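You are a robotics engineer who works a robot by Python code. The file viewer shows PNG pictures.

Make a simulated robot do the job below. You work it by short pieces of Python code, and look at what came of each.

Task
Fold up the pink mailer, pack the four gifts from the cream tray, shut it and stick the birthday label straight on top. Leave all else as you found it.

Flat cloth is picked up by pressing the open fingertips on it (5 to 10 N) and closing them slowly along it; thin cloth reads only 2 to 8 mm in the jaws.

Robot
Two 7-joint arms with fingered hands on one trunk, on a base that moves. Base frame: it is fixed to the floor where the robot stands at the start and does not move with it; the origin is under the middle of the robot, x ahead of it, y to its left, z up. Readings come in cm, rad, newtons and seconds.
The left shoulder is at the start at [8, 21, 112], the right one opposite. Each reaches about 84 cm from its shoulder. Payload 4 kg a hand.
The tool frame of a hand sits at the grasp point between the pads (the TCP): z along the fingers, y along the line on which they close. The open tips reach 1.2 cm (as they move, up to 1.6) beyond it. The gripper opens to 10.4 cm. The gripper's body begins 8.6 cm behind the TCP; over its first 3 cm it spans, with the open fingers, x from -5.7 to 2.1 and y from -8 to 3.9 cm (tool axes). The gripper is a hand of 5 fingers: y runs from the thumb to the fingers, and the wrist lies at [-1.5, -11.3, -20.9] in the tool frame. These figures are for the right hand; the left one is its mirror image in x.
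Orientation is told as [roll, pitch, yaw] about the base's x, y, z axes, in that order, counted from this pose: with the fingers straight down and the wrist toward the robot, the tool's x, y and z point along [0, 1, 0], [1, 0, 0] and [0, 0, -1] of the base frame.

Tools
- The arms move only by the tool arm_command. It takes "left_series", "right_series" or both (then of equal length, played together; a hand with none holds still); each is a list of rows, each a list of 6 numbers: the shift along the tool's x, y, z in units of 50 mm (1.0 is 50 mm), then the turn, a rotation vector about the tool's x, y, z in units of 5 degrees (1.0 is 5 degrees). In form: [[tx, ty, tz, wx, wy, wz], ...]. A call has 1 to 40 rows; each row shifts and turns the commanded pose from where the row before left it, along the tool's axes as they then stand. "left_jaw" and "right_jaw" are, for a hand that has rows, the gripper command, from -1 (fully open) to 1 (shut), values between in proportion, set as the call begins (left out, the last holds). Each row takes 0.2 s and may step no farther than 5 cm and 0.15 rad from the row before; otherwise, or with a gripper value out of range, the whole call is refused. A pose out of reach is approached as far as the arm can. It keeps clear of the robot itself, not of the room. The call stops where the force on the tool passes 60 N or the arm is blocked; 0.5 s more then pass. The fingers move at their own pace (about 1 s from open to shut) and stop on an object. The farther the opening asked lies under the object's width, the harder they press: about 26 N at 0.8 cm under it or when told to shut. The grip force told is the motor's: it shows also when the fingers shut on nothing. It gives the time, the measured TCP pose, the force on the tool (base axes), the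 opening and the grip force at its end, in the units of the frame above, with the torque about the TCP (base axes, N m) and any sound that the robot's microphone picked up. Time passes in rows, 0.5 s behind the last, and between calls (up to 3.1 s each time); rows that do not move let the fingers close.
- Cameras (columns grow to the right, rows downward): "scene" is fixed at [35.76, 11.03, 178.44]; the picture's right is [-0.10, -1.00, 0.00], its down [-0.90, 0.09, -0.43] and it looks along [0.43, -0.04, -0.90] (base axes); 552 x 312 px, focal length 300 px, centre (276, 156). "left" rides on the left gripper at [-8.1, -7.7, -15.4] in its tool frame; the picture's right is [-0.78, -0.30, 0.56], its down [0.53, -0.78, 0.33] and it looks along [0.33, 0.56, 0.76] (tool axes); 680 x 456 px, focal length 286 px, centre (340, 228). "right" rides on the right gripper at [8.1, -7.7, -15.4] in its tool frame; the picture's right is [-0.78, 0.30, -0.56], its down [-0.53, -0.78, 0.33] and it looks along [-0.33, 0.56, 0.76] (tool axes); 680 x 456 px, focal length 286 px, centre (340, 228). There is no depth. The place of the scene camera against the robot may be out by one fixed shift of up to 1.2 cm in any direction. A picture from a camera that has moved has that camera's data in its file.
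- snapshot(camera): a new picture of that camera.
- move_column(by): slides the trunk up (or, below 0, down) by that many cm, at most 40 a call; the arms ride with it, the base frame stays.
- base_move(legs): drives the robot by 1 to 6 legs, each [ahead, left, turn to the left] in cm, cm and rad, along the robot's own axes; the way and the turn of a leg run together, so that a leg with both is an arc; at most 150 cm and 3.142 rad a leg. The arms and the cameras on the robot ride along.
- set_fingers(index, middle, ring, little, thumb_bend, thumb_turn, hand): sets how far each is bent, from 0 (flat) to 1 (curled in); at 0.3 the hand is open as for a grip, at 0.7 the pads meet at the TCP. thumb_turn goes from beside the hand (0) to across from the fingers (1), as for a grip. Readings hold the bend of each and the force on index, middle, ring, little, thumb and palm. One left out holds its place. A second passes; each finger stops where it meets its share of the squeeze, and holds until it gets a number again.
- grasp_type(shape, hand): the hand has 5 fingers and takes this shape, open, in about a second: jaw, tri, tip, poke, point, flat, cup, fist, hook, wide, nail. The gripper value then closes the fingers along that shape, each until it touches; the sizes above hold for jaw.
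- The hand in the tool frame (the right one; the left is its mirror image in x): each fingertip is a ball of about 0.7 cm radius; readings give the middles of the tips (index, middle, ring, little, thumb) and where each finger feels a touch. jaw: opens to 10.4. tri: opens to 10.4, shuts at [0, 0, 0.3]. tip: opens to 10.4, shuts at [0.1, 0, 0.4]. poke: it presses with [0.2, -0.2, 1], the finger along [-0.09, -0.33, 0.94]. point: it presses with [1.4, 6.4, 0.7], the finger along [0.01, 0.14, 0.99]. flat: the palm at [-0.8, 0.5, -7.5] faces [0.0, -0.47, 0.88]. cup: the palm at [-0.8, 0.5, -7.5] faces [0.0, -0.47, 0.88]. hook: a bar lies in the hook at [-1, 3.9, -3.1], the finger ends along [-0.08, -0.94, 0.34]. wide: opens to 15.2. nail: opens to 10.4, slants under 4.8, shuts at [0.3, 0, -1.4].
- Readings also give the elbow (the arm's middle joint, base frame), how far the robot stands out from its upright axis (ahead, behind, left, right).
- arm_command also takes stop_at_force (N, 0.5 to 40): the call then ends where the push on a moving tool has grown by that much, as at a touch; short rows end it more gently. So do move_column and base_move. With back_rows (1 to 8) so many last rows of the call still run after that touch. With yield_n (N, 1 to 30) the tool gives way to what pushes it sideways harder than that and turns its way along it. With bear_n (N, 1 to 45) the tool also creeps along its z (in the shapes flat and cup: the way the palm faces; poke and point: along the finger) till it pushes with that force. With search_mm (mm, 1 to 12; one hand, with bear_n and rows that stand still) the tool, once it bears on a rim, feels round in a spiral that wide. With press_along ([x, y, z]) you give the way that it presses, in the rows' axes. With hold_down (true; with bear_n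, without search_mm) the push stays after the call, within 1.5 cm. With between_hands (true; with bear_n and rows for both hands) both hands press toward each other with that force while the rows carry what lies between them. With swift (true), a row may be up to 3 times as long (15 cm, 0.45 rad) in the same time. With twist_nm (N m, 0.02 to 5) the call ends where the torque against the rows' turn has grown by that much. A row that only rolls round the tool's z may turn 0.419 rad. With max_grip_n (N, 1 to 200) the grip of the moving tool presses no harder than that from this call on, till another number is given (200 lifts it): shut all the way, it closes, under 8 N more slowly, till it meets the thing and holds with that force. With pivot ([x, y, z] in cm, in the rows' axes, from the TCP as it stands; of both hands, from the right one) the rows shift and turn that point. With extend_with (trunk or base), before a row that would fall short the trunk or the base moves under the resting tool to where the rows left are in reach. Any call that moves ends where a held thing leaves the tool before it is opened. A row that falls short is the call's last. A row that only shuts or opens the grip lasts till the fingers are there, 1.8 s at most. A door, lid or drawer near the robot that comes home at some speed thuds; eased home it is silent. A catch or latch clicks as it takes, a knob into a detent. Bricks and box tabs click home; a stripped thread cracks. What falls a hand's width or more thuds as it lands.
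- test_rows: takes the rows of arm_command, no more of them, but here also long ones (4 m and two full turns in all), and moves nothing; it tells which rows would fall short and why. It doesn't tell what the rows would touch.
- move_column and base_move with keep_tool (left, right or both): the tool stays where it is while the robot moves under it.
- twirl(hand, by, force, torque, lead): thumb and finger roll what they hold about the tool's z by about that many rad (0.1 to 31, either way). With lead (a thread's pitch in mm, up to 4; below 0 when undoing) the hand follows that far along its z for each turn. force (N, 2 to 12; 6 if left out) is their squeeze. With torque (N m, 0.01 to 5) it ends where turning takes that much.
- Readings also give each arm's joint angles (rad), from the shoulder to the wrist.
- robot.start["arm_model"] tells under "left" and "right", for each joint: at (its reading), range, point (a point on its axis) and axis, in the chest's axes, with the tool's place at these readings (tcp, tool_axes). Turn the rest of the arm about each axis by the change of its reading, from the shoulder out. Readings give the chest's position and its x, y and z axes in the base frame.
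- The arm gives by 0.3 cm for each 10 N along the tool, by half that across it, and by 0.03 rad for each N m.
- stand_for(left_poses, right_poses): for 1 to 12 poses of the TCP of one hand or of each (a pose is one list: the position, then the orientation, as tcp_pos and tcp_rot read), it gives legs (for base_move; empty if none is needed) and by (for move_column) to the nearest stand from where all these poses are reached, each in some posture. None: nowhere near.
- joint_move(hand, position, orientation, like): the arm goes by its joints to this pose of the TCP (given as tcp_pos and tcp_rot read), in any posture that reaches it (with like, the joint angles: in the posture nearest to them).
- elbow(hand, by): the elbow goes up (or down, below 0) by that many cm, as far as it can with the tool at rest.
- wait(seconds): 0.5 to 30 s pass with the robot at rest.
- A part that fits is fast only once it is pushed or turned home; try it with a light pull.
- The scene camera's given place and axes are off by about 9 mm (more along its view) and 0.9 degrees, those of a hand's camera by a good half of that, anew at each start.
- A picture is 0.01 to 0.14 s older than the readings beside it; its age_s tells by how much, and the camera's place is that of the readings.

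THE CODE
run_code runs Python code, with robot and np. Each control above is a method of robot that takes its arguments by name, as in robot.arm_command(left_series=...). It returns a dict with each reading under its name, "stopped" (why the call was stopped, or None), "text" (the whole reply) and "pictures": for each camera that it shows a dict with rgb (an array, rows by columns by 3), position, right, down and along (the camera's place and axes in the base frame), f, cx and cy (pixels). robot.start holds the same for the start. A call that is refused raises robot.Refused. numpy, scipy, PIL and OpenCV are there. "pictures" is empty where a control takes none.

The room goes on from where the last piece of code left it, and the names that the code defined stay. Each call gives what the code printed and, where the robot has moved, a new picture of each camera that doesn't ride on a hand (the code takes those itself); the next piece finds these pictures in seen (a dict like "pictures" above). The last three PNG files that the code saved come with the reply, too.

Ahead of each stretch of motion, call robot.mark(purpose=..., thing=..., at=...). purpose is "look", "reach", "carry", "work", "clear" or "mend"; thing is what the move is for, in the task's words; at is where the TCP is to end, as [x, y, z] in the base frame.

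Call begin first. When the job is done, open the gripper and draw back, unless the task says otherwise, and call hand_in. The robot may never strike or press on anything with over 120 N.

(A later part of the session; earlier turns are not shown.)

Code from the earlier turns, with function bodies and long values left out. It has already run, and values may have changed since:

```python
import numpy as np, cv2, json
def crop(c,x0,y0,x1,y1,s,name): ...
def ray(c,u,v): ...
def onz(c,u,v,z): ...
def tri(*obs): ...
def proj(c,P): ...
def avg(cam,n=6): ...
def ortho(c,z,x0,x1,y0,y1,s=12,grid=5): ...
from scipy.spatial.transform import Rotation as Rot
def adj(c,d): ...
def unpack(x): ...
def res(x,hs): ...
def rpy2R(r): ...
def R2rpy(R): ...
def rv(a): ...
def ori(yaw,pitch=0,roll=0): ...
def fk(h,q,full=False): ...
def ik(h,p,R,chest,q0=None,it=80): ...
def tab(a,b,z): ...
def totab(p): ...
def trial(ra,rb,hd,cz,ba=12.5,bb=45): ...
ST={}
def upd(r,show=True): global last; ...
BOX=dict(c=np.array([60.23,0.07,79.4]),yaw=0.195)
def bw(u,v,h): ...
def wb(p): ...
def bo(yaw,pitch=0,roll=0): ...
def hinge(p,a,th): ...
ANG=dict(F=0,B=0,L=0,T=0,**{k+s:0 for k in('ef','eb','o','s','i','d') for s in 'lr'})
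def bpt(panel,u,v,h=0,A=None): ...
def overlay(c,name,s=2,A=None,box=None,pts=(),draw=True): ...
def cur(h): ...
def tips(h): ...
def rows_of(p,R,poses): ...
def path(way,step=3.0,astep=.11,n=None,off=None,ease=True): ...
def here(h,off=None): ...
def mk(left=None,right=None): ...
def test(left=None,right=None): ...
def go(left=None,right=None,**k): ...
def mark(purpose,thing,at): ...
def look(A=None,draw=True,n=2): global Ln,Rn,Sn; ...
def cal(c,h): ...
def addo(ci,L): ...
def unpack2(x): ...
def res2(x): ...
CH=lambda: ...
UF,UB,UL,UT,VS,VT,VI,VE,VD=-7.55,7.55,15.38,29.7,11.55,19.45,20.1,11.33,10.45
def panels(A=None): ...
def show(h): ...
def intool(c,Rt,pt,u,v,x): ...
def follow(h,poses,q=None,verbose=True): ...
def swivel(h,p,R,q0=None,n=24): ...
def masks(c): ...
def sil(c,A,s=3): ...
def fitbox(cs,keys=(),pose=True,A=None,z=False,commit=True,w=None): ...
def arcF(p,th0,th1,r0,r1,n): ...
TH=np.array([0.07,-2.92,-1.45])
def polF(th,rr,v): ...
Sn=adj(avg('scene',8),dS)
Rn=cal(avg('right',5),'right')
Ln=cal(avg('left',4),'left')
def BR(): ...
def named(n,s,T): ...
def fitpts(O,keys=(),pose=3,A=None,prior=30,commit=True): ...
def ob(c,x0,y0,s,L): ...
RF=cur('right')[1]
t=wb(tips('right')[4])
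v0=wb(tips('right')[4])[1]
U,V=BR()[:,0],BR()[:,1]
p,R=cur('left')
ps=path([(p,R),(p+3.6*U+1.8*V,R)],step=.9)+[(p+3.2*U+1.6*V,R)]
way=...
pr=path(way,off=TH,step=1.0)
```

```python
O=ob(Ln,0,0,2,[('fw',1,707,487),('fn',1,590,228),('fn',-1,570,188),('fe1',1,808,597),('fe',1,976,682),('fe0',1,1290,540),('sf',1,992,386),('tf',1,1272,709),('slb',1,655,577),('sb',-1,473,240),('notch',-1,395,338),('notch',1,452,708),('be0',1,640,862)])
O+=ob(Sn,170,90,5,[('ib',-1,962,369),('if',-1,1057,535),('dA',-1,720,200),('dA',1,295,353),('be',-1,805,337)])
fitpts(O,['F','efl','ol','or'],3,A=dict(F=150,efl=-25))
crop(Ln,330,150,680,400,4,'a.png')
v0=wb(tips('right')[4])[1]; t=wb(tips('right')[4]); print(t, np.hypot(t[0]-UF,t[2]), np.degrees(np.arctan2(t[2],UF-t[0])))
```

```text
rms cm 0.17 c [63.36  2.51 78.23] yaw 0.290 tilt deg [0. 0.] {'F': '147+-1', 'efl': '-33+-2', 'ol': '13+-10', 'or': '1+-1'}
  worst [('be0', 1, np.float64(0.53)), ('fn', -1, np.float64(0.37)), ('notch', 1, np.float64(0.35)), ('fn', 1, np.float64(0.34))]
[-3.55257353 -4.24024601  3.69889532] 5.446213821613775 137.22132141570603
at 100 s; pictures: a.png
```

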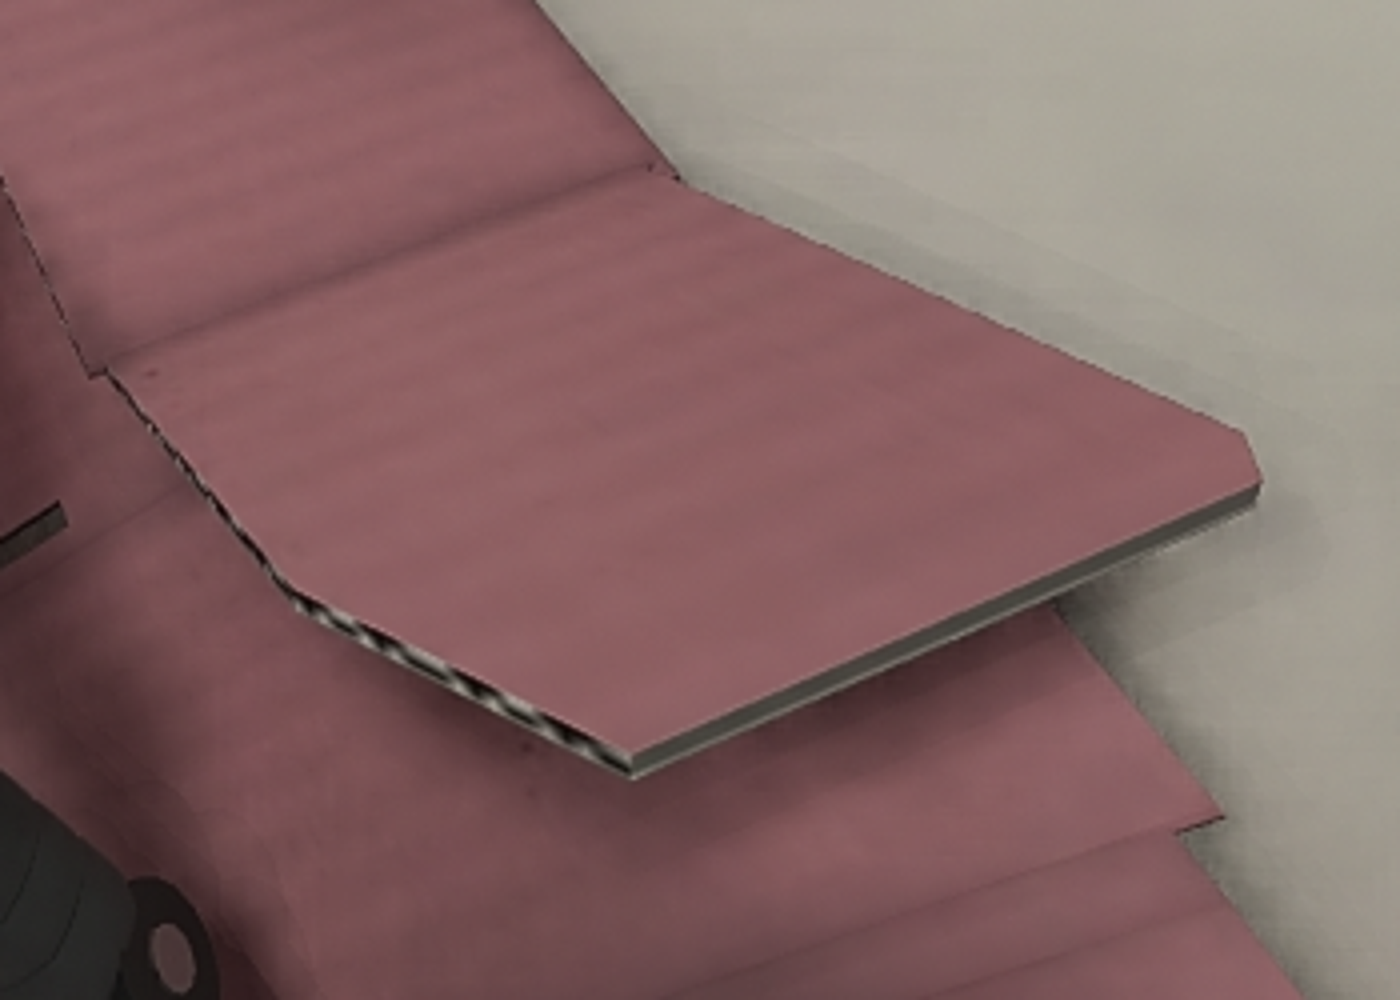

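```python
mark('clear','pink mailer: front wall',polF(78,6.2,v0))
# commanded pose lies deeper than the measured one: start the rows from the last commanded pose
CMD={}
def mk(left=None,right=None):
    kw={}
    n=max(len(x) for x in(left,right) if x is not None)
    for h,ps in(('left',left),('right',right)):
        if ps is not None:
            rw=rows_of(*CMD.get(h,cur(h)),ps); rw+=[[0.]*6]*(n-len(rw)); kw[h+'_series']=rw
    return kw
def go(left=None,right=None,**k):
    r=upd(robot.arm_command(**mk(left,right),**k)); CMD.clear()
    for h,ps in(('left',left),('right',right)):
        if ps is not None:
            show(h); p,R=cur(h); print('   box',wb(p).round(2),'miss',(p-ps[-1][0]).round(2),round(Rot.from_matrix(R.T@ps[-1][1]).magnitude(),3))
    return r
CMD['right']=pr[-1]
way=[(pr[-1][0]+pr[-1][1]@TH,pr[-1][1])]+[(polF(th,rr,v0),bo(-4,pt)) for th,rr,pt in[(132,5.8,-8),(115,6.1,-12),(95,6.2,-15),(78,6.2,-15)]]
pr=path(way,off=TH,step=1.0)
r=go(right=pr); show('left')
look(A=dict(F=85,efl=0))
```

```text
t 102.6 stopped: None
right pos [59.27, -3.3, 83.66] rot [0.0, -0.262, 0.223] F [-0.8, 0.7, -0.4] T [-0.01, -0.03, 0.0] w 11.13 ff [0.0, 0.0, 0.0, 0.0, 0.3, 0.0]
   q [0.757, -0.431, -0.618, 1.639, 0.34, -0.482, -0.752] elbow [14.43, -4.58, 107.2] chest [17.41, 7.64, 133.72]
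   touch [None, None, None, None, [0.17, -2.21, -1.29]]
   box [-5.58 -4.4   5.43] miss [0.03 0.15 0.01] 0.003
left pos [62.64, 13.49, 78.35] rot [0.04, 0.078, -1.283] F [1.5, -0.6, 16.3] T [-1.35, -0.5, 0.17] w 15.13 ff [0.0, 16.0, 0.0, 0.1, 0.1, 0.0]
   q [0.005, 0.264, -0.232, 1.107, 0.597, -1.103, -1.274] elbow [31.39, 29.18, 104.4] chest [17.41, 7.64, 133.72]
   touch [None, [0.69, 8.84, -0.63], None, None, None]
at 103 s; pictures: scene, a.png, b.png, c.png
```

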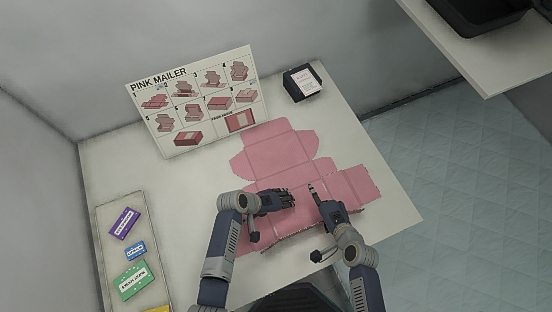

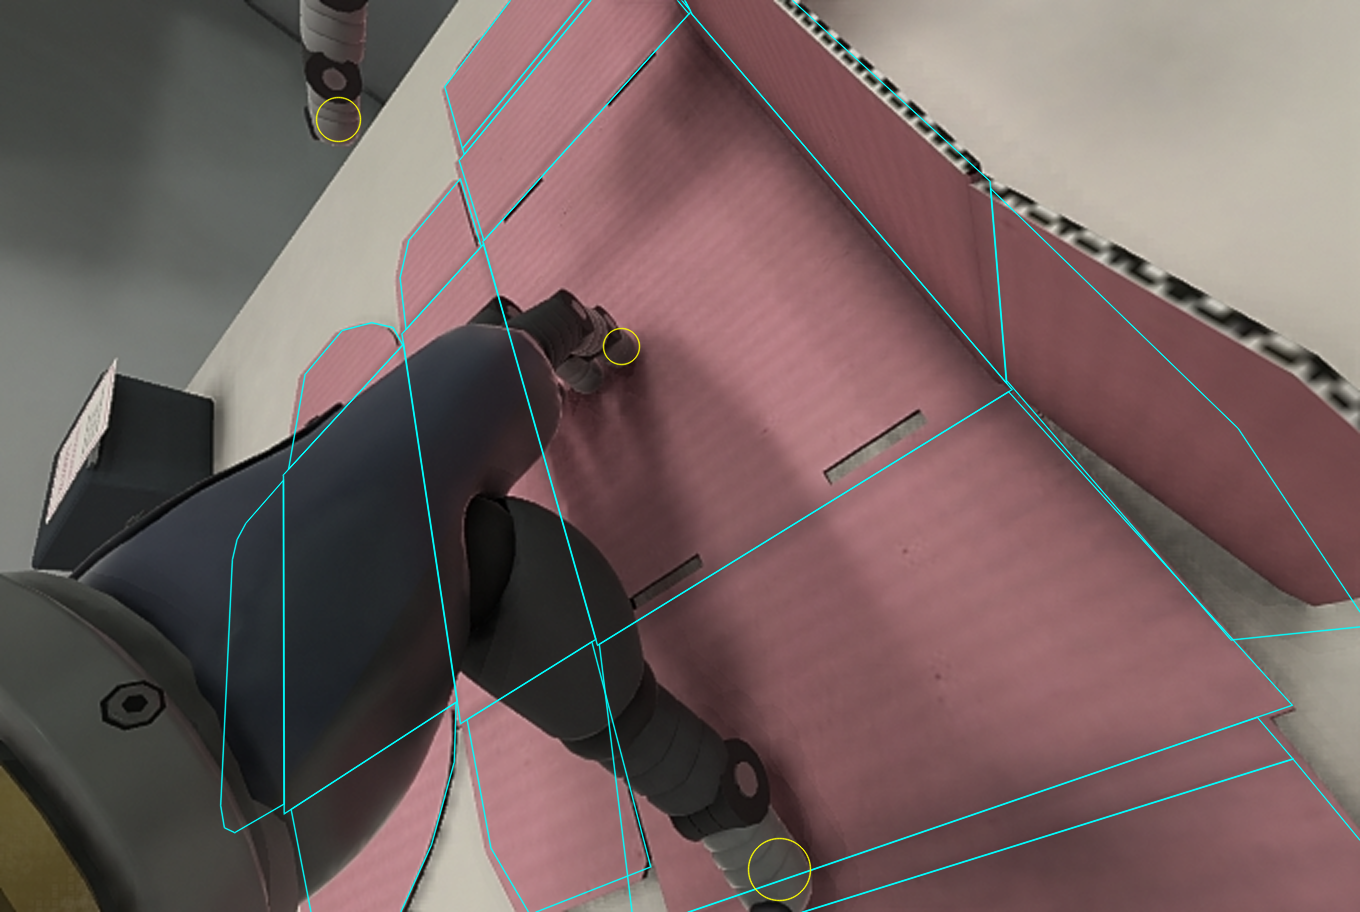

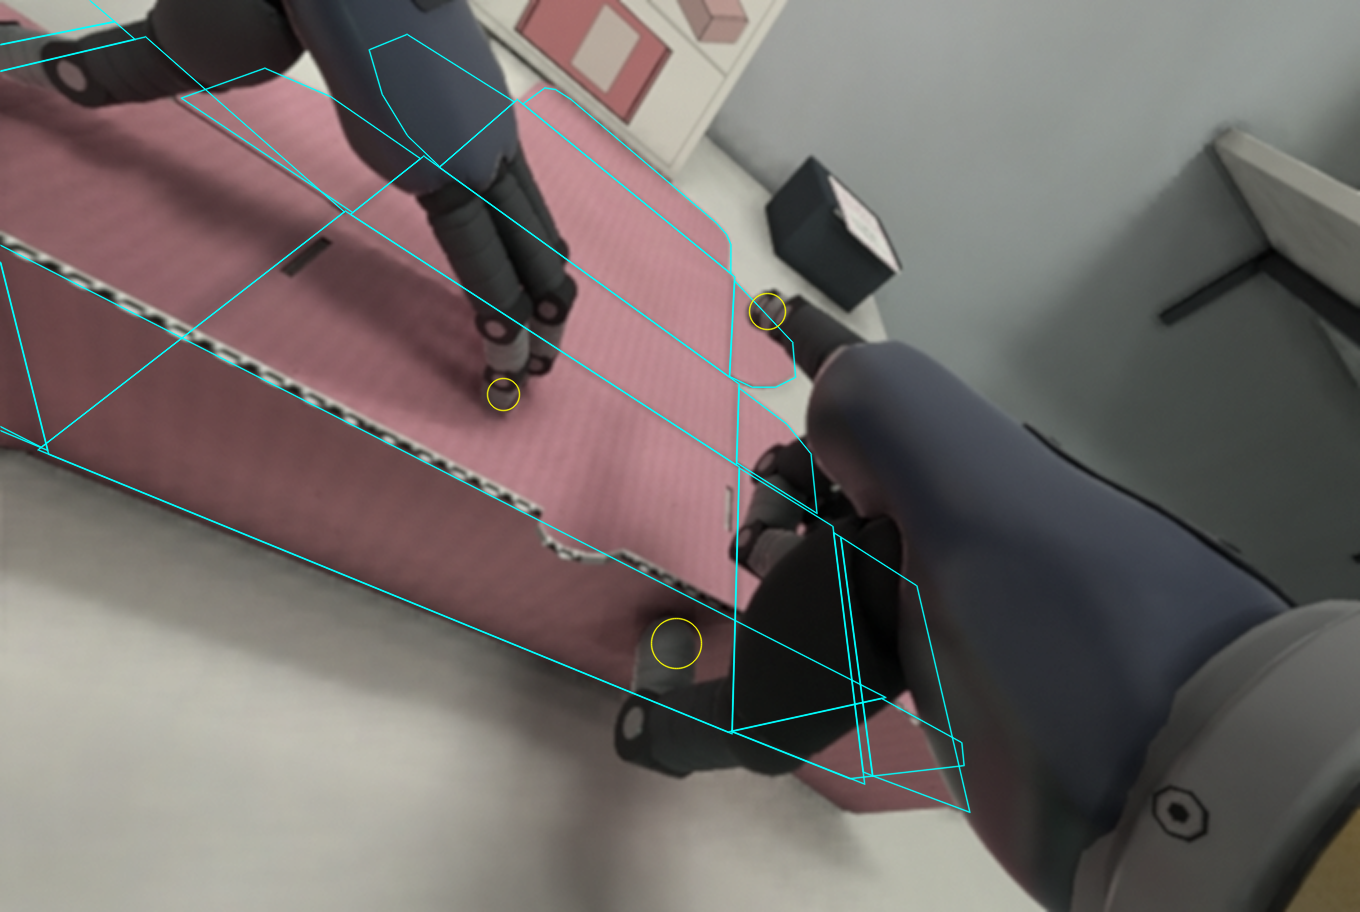

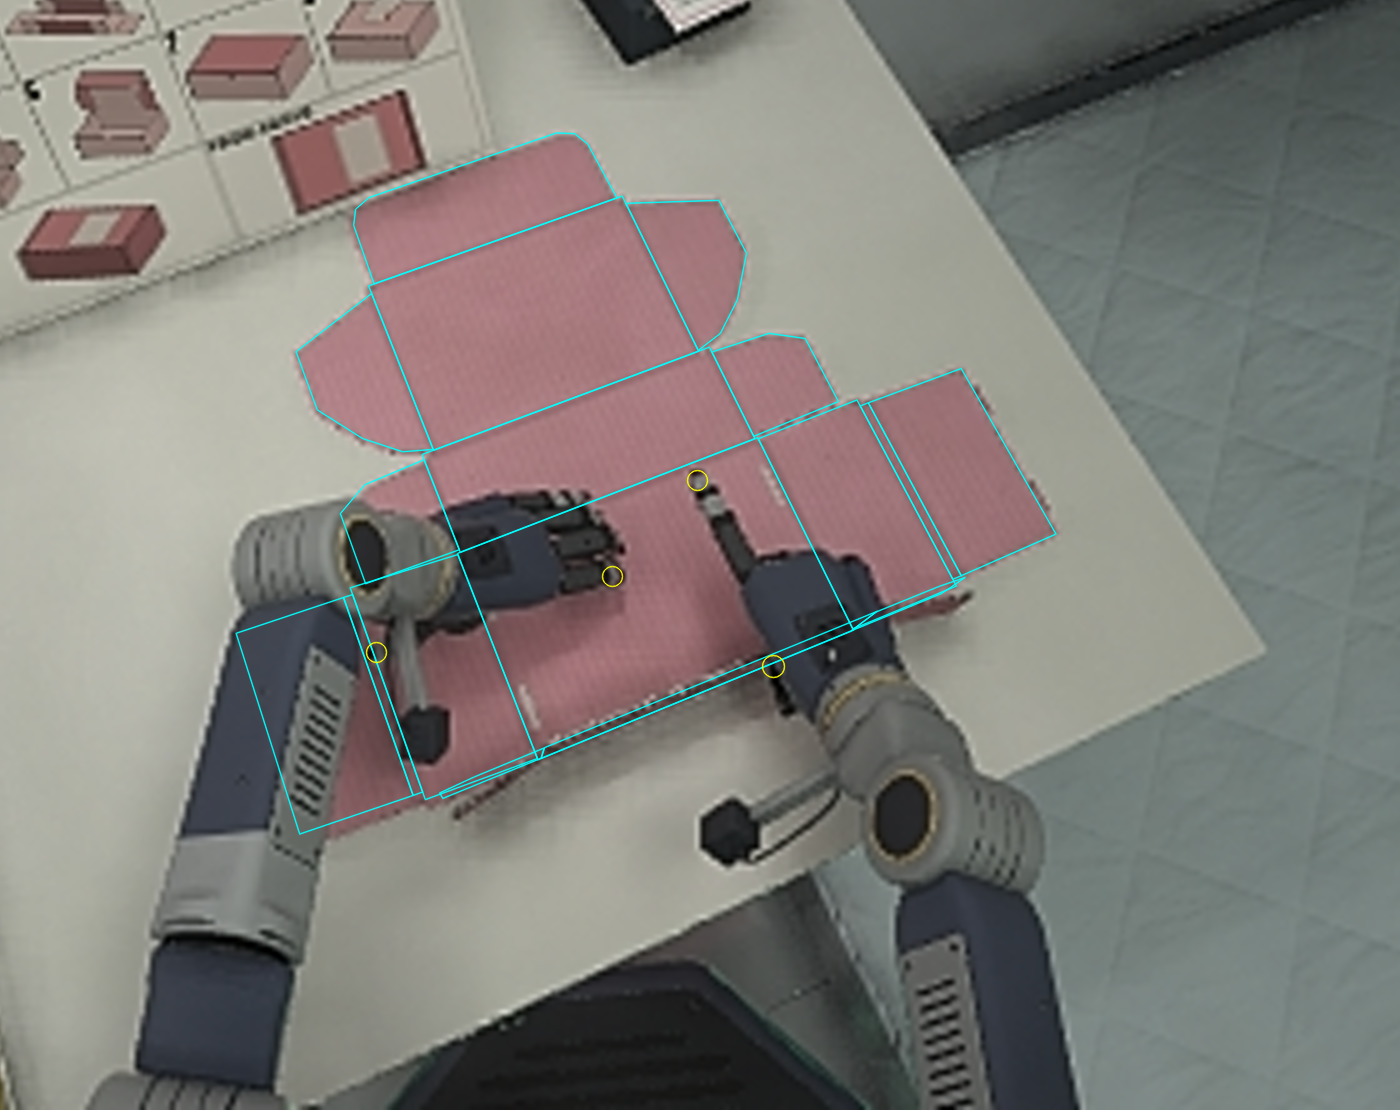

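```python
mark('reach','pink mailer: front wall',polF(80,5.2,-3))
r=upd(robot.grasp_type(shape='jaw',hand='right'))
RG=bo(0,-10)
r=go(right=path([here('right'),(polF(80,5.3,-2.8),RG)],step=1.5),right_jaw=0.1)
look(A=dict(F=80,efl=-13,efr=-13,ol=0))
```

```text
t 103.5 stopped: None
t 104.8 stopped: None
right pos [56.11, -2.73, 83.41] rot [-0.003, -0.182, 0.29] F [0.3, -0.1, -0.8] T [-0.01, -0.02, 0.0] w 4.96 ff [0.1, 0.0, 0.0, 0.0, 0.0, 0.0]
   q [0.679, -0.476, -0.555, 1.71, 0.288, -0.586, -0.744] elbow [12.98, -4.55, 107.94] chest [17.42, 7.65, 133.71]
   box [-8.45 -2.95  5.18] miss [ 0.07 -0.14 -0.04] 0.008
at 105 s; pictures: scene, a.png, b.png, c.png
```

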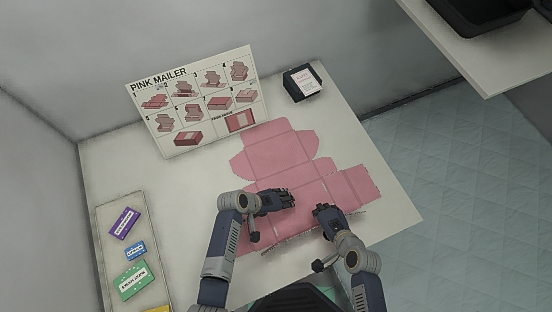

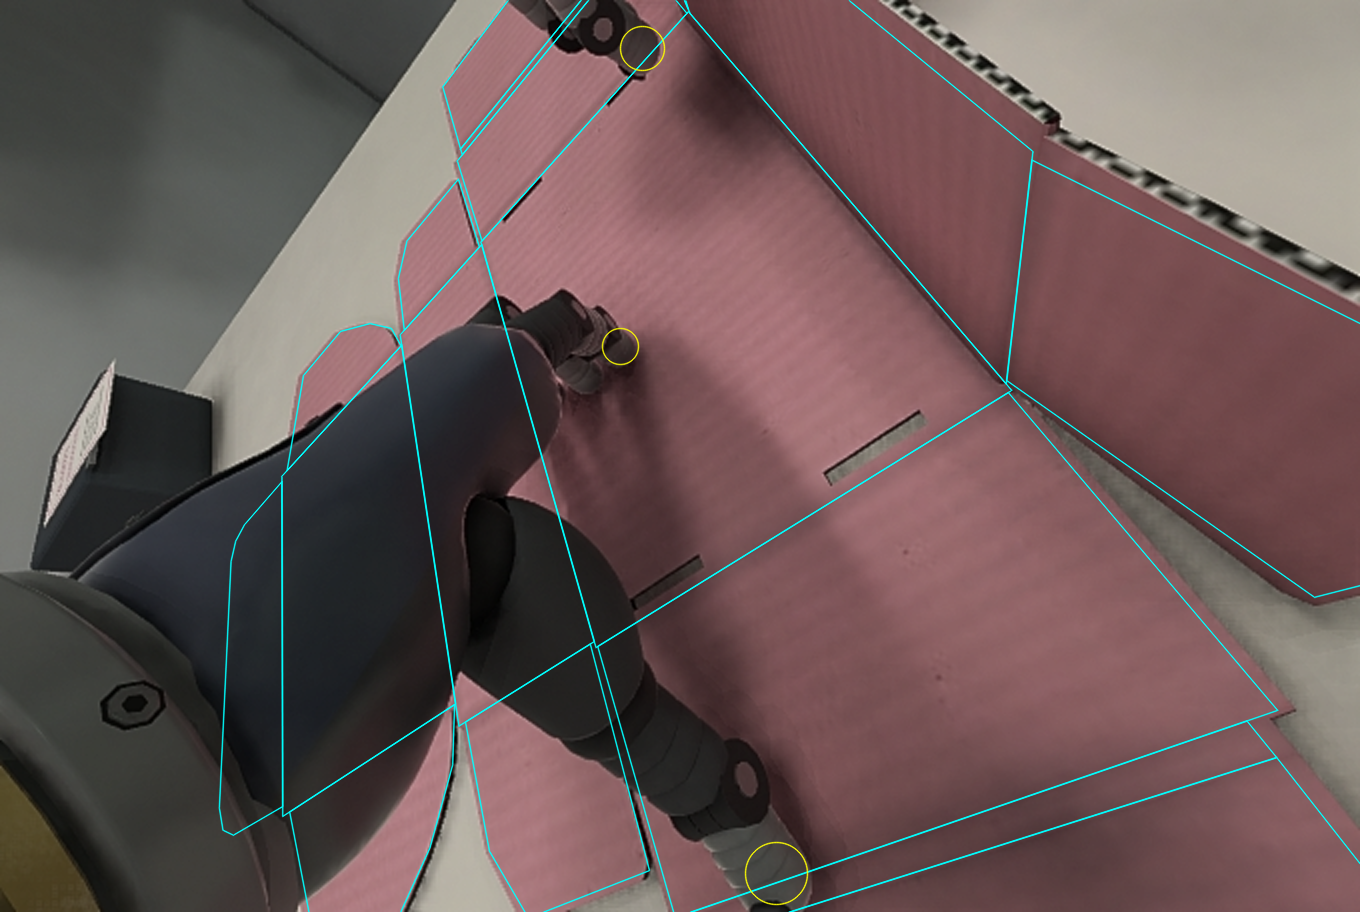

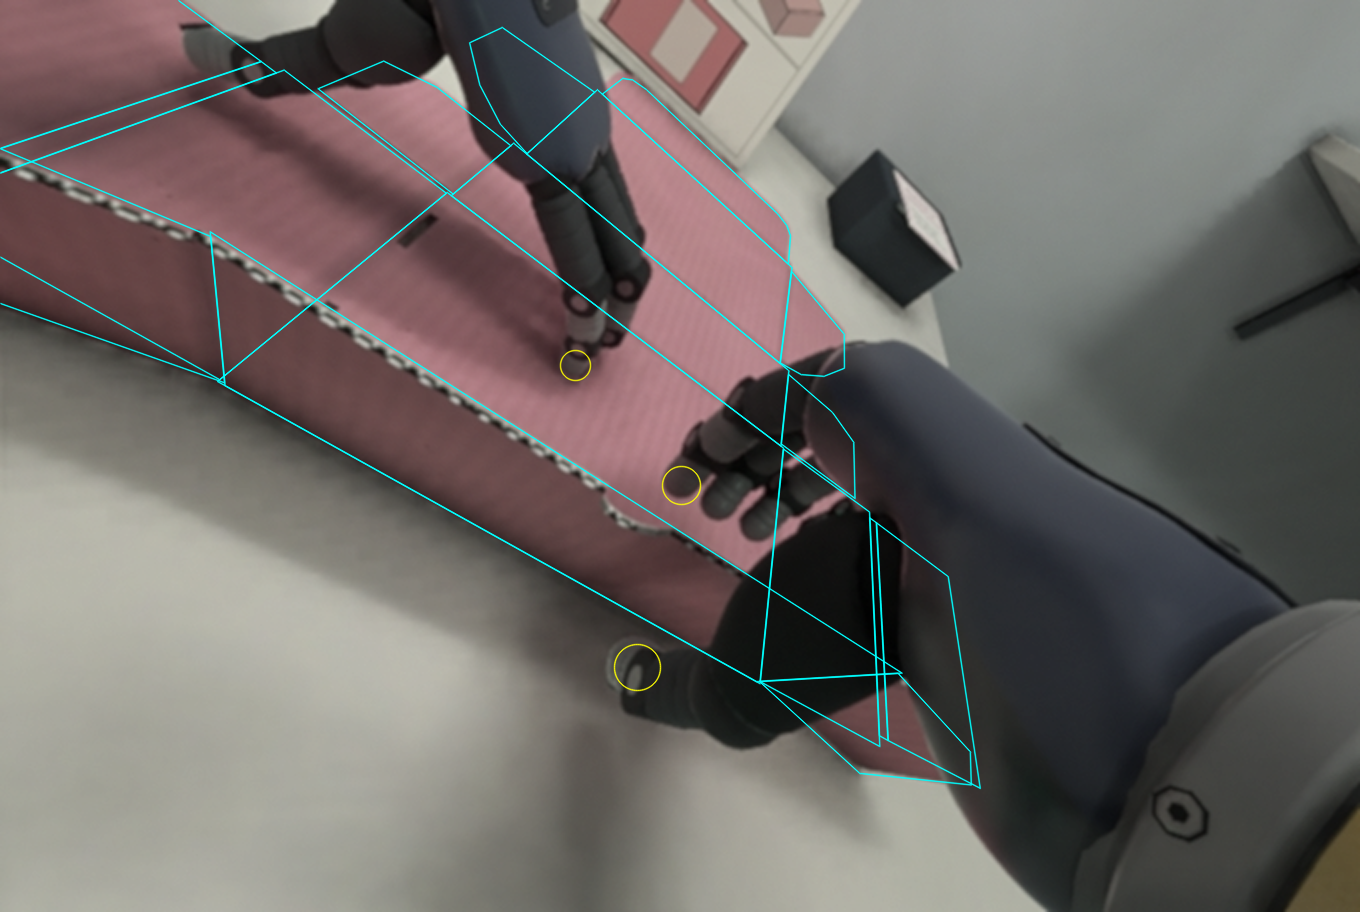

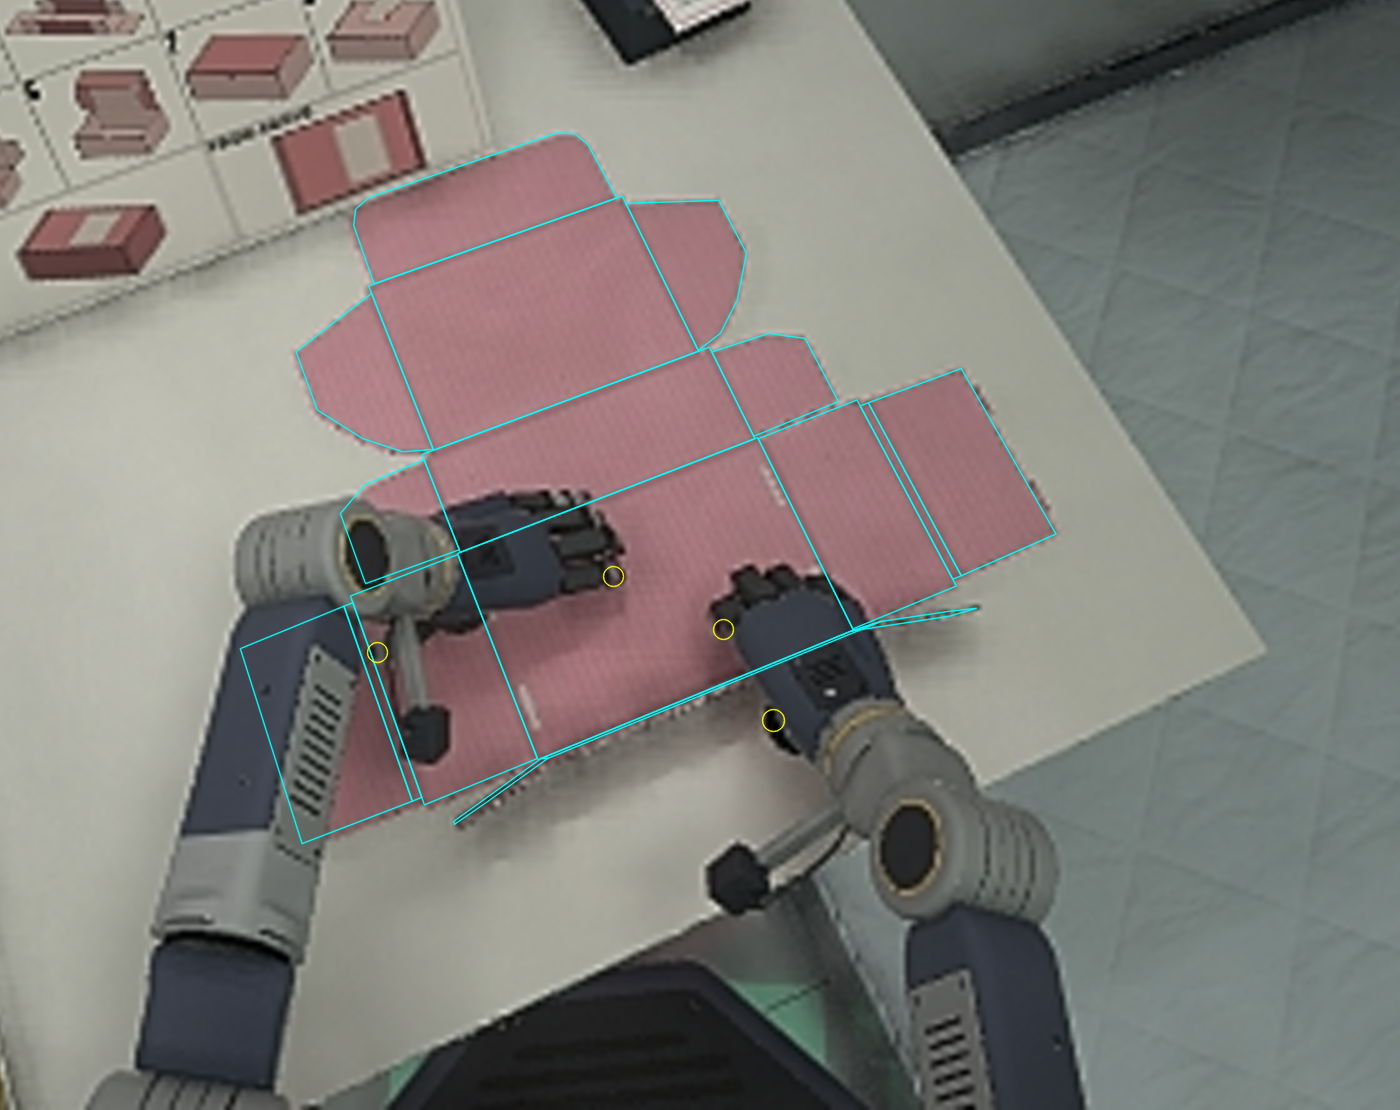

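```python
ANG.update(F=77,efl=-13,efr=-13,ol=0); ANG['or']=0
p,R=cur('right'); RG=bo(0,-12)
r=go(right=[(polF(78,5.3,-2.9),RG)]*4,right_jaw=1.0,max_grip_n=12)
print(ST['right_fingertips'],ST['right_finger_force'])
p,R=cur('left'); CMD['left']=(p-[0,0,1.1],R)
pl=path([(p,R),(p+[0,1,4],bo(-85,5)),(bw(12,29,9),bo(-70,8))],step=3)
mark('reach','pink mailer: lid',pl[-1][0])
r=go(left=pl)
r=upd(robot.set_fingers(index=0.0,middle=1.0,ring=1.0,little=1.0,thumb_bend=0.99,thumb_turn=0.87,hand='left'))
print(ST['left_fingertips'],ST['left_bend'],ST['left_finger forces'])
look()
```

```text
t 106.1 stopped: None
right pos [55.69, -2.73, 83.41] rot [0.008, -0.205, 0.289] F [0.1, -0.2, -1.2] T [-0.01, -0.02, -0.01] w 1.08 ff [0.1, 0.0, 0.0, 0.1, 0.0, 0.1]
   q [0.639, -0.485, -0.513, 1.71, 0.351, -0.56, -0.784] elbow [12.38, -4.89, 108.31] chest [17.43, 7.64, 133.71]
   box [-8.85 -2.83  5.18] miss [-0.21  0.01 -0.  ] 0.009
[[0.58, 0.99, 0.43], [-1.05, 1.3, 0.37], [-2.73, 1.08, 0.08], [-4.3, 1.3, -1.21], [0.03, -1.49, 0.24]] 0.1
t 108.8 stopped: None
left pos [66.6, 33.5, 88.37] rot [0.003, 0.192, -0.941] F [0.4, 0.8, 0.4] T [0.0, -0.01, 0.0] w 15.18 ff [0.0, 0.0, 0.1, 0.0, 0.0, 0.0]
   q [0.328, 0.408, -0.051, 1.286, 0.442, -1.527, -1.204] elbow [35.03, 32.19, 105.55] chest [17.65, 7.69, 133.9]
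   box [11.95 28.77 10.14] miss [ 0.02 -0.23  1.14] 0.053
t 110.9 stopped: None
[[-1.27, 9.76, -2.68], [1.02, 0.96, -1.34], [2.7, 0.39, -1.2], [4.03, 0.69, -1.38], [-2.1, 3.23, -2.76]] [0.0, 0.74, 0.74, 0.71, 1.0, 0.52] [0.0, 0.0, 0.1, 0.0, 0.0, 0.1]
at 111 s; pictures: scene, a.png, b.png, c.png
```

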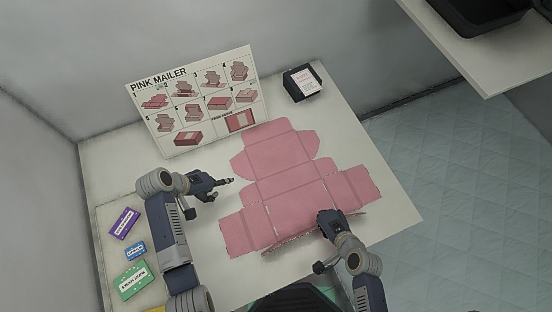

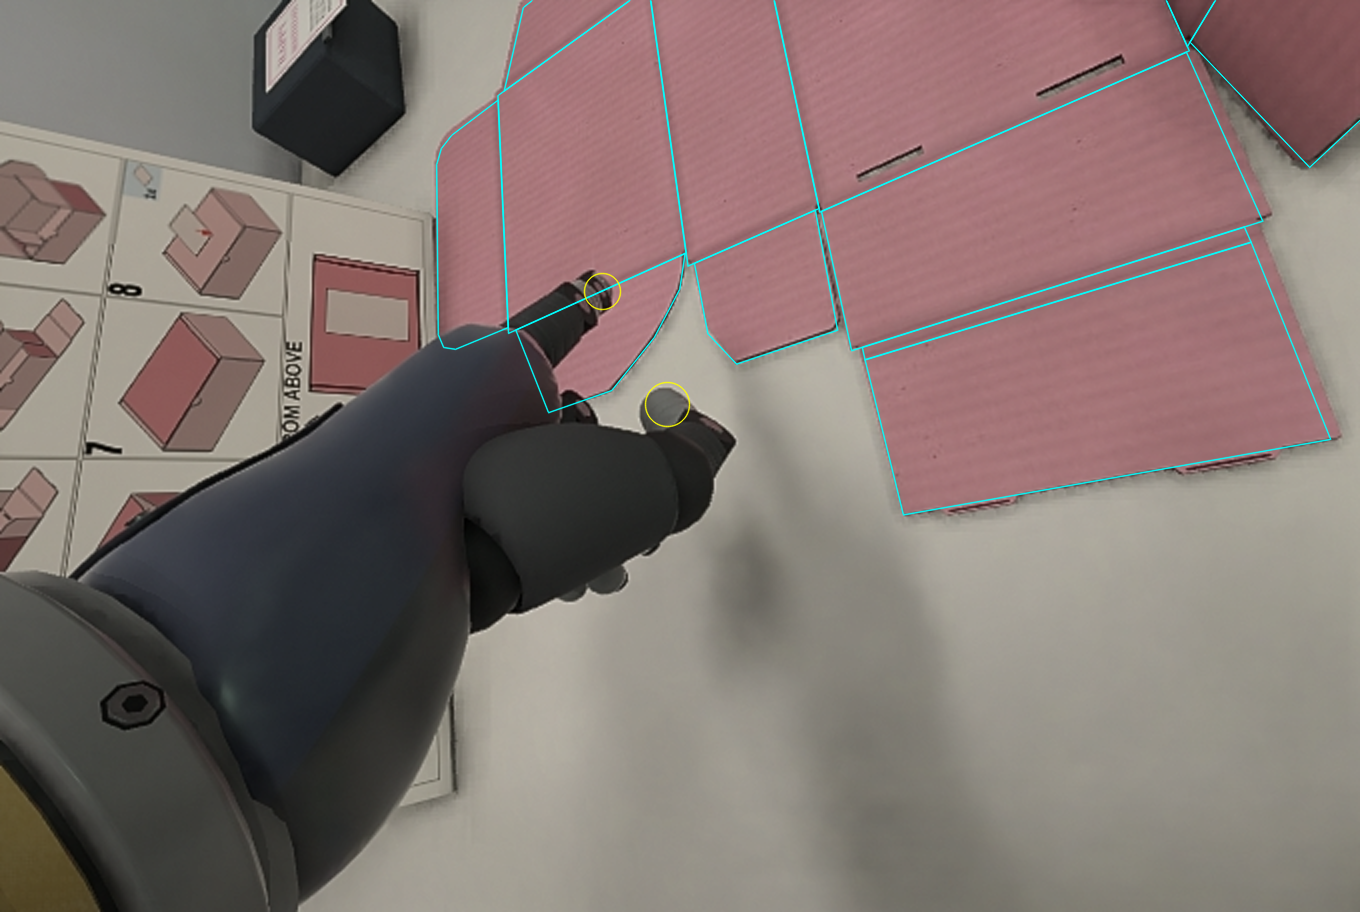

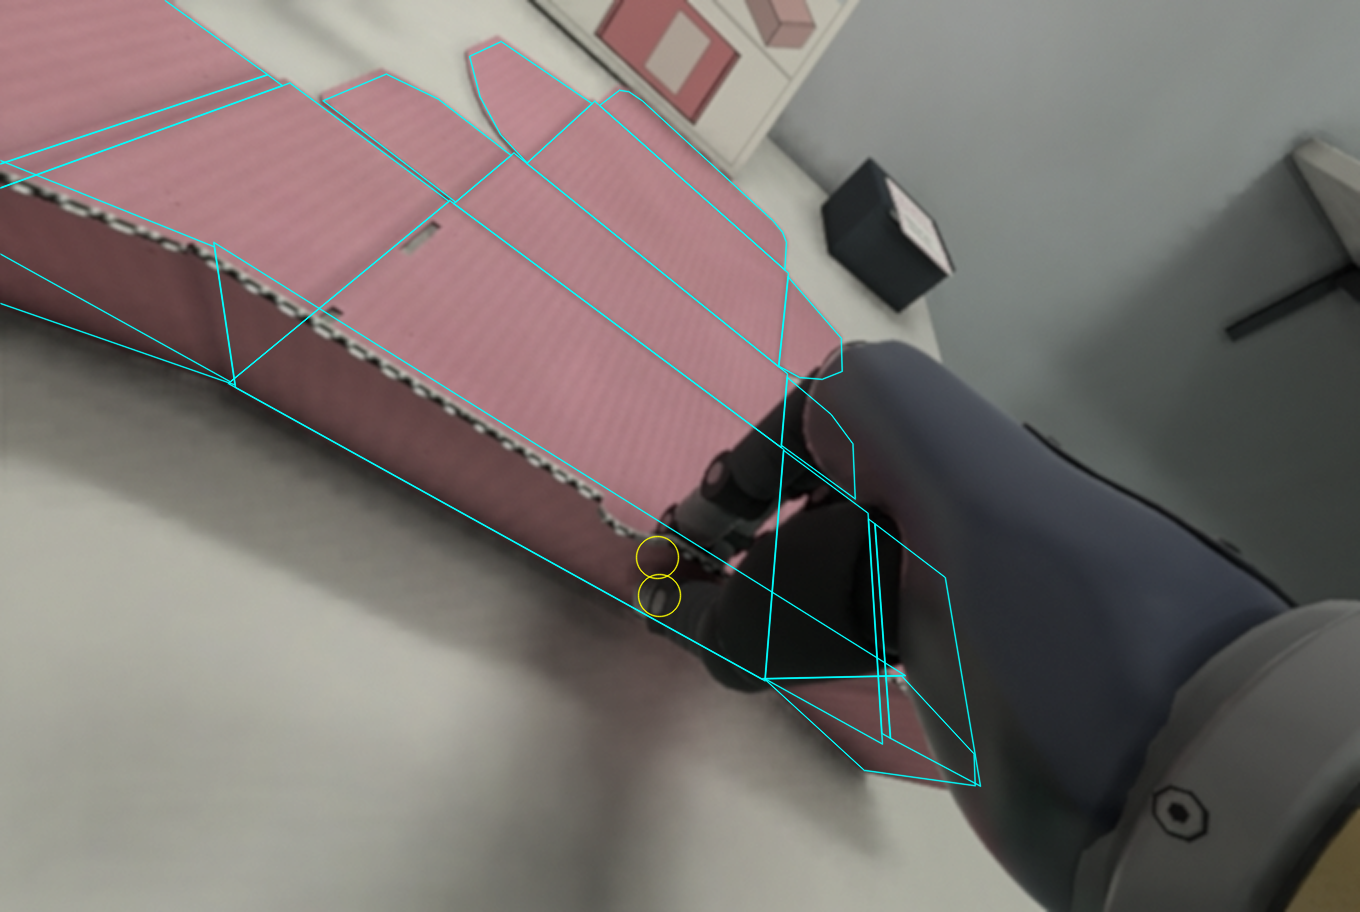

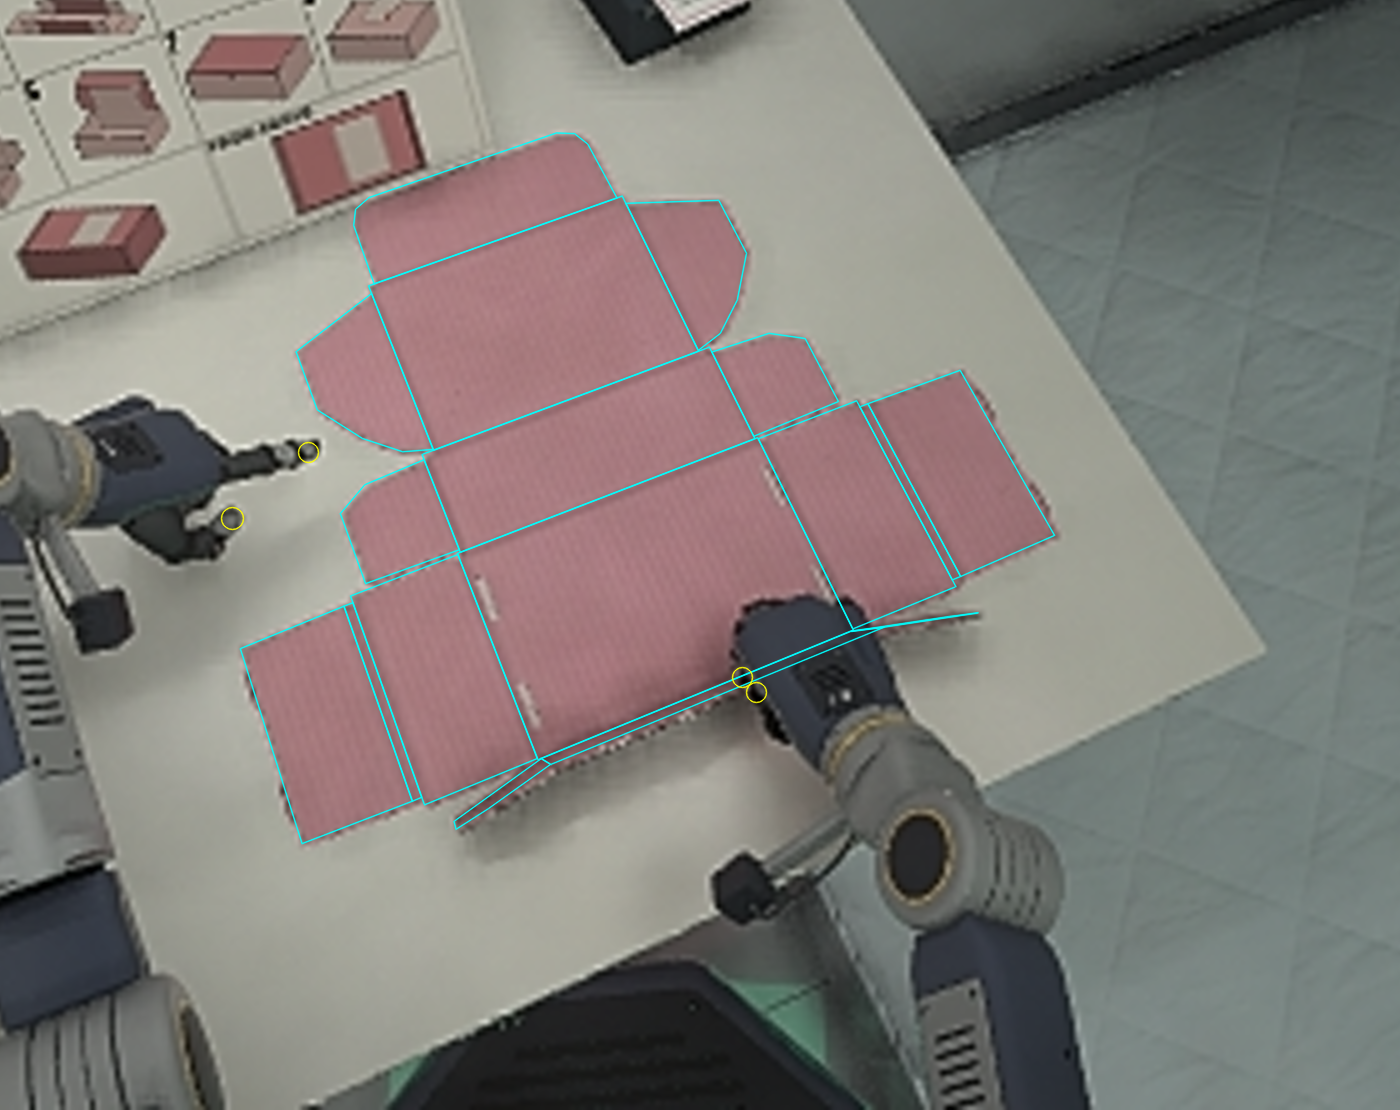

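```python
import inspect
print(BOX,ANG)
look()
print({k:v for k,v in ST.items() if k not in ('pictures','text','arm_model')})
```

```text
{'c': array([63.36175396,  2.51277895, 78.23      ]), 'yaw': np.float64(0.2895419303447941), 'tilt': array([0., 0.])} {'F': 77, 'B': 0, 'L': 0, 'T': 0, 'efl': -13, 'efr': -13, 'ebl': 0, 'ebr': 0, 'ol': 0, 'or': 0, 'sl': 0, 'sr': 0, 'il': 0, 'ir': 0, 'dl': 0, 'dr': 0}
{'stopped': None, 'time_s': 110.9, 'left_tcp_pos': [66.61, 33.31, 88.31], 'left_tcp_rot': [0.005, 0.195, -0.943], 'left_ft_force': [-0.1, 0.0, 0.3], 'left_wrist_torque': [-0.03, -0.04, -0.02], 'left_gripper_width': 5.22, 'left_finger_force': 0.1, 'left_shape': 'fingers', 'left_bend': [0.0, 0.74, 0.74, 0.71, 1.0, 0.52], 'left_finger forces': [0.0, 0.0, 0.1, 0.0, 0.0, 0.1], 'left_fingertips': [[-1.27, 9.76, -2.68], [1.02, 0.96, -1.34], [2.7, 0.39, -1.2], [4.03, 0.69, -1.38], [-2.1, 3.23, -2.76]], 'left_joint angles': [0.326, 0.407, -0.051, 1.286, 0.44, -1.525, -1.203], 'left_elbow': [35.03, 32.19, 105.55], 'right_tcp_pos': [55.81, -2.59, 83.43], 'right_tcp_rot': [0.006, -0.205, 0.289], 'right_ft_force': [-0.3, 0.2, 0.3], 'right_wrist_torque': [-0.02, 0.0, 0.04], 'right_gripper_width': 0.0, 'right_finger_force': 12.2, 'right_shape': 'jaw', 'right_bend': [0.7, 0.71, 0.71, 0.71, 0.68, 1.0], 'right_finger forces': [9.5, 1.0, 1.0, 1.2, 12.7, 0.1], 'right_fingertips': [[0.49, 0.17, 0.4], [-1.08, 0.41, 0.25], [-2.69, 0.29, 0.03], [-4.32, 0.2, -1.13], [0.01, -1.0, 0.29]], 'right_joint angles': [0.637, -0.485, -0.51, 1.712, 0.353, -0.56, -0.787], 'right_elbow': [12.38, -4.89, 108.31], 'trunk travel left (down, up)': [-71.4, 12.6], 'robot x, y, heading': [17.36, 7.76, -0.001], 'stands out': [56.4, 27.0, 37.8, 30.0], 'chest position': [17.64, 7.66, 133.9], 'chest axes': [[1.0, -0.0015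, -0.0016], [0.0015, 1.0, -0.0005], [0.0016, 0.0005, 1.0]], 'left_mean force': [0.1, 0.05, 0.07], 'right_mean force': [0.11, 0.08, 0.55], "left joints allow a turn about the tool's z of": [1.745, -3.665], "right joints allow a turn about the tool's z of": [0.0, -4.887], 'left_touch': [None, [0.71, 8.77, -0.6], None, None, None], 'stopped in row 5 (left hand)': "the force on the tool changed by as much as was asked; the commanded pose now lies on the row's line, as far along as the tool got", 'left_still pressing with': 15, 'stopped in row 8 (left hand)': "the force on the tool changed by as much as was asked; the commanded pose now lies on the row's line, as far along as the tool got", 'right_touch': [[0.55, -0.22, 0.43], [-1.17, -0.18, 0.23], [-2.66, -0.16, -0.03], [-4.26, -0.31, -1.05], [0.05, -0.51, 0.35]], 'stopped in row 8 (right hand)': "the force on the tool changed by as much as was asked; the commanded pose now lies on the row's line, as far along as the tool got", 'stopped in row 6 (right hand)': "the force on the tool changed by as much as was asked; the commanded pose now lies on the row's line, as far along as the tool got", 'stopped in row 9 (right hand)': "the force on the tool changed by as much as was asked; the commanded pose now lies on the row's line, as far along as the tool got"}
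at 111 s; pictures: a.png, b.png, c.png
```

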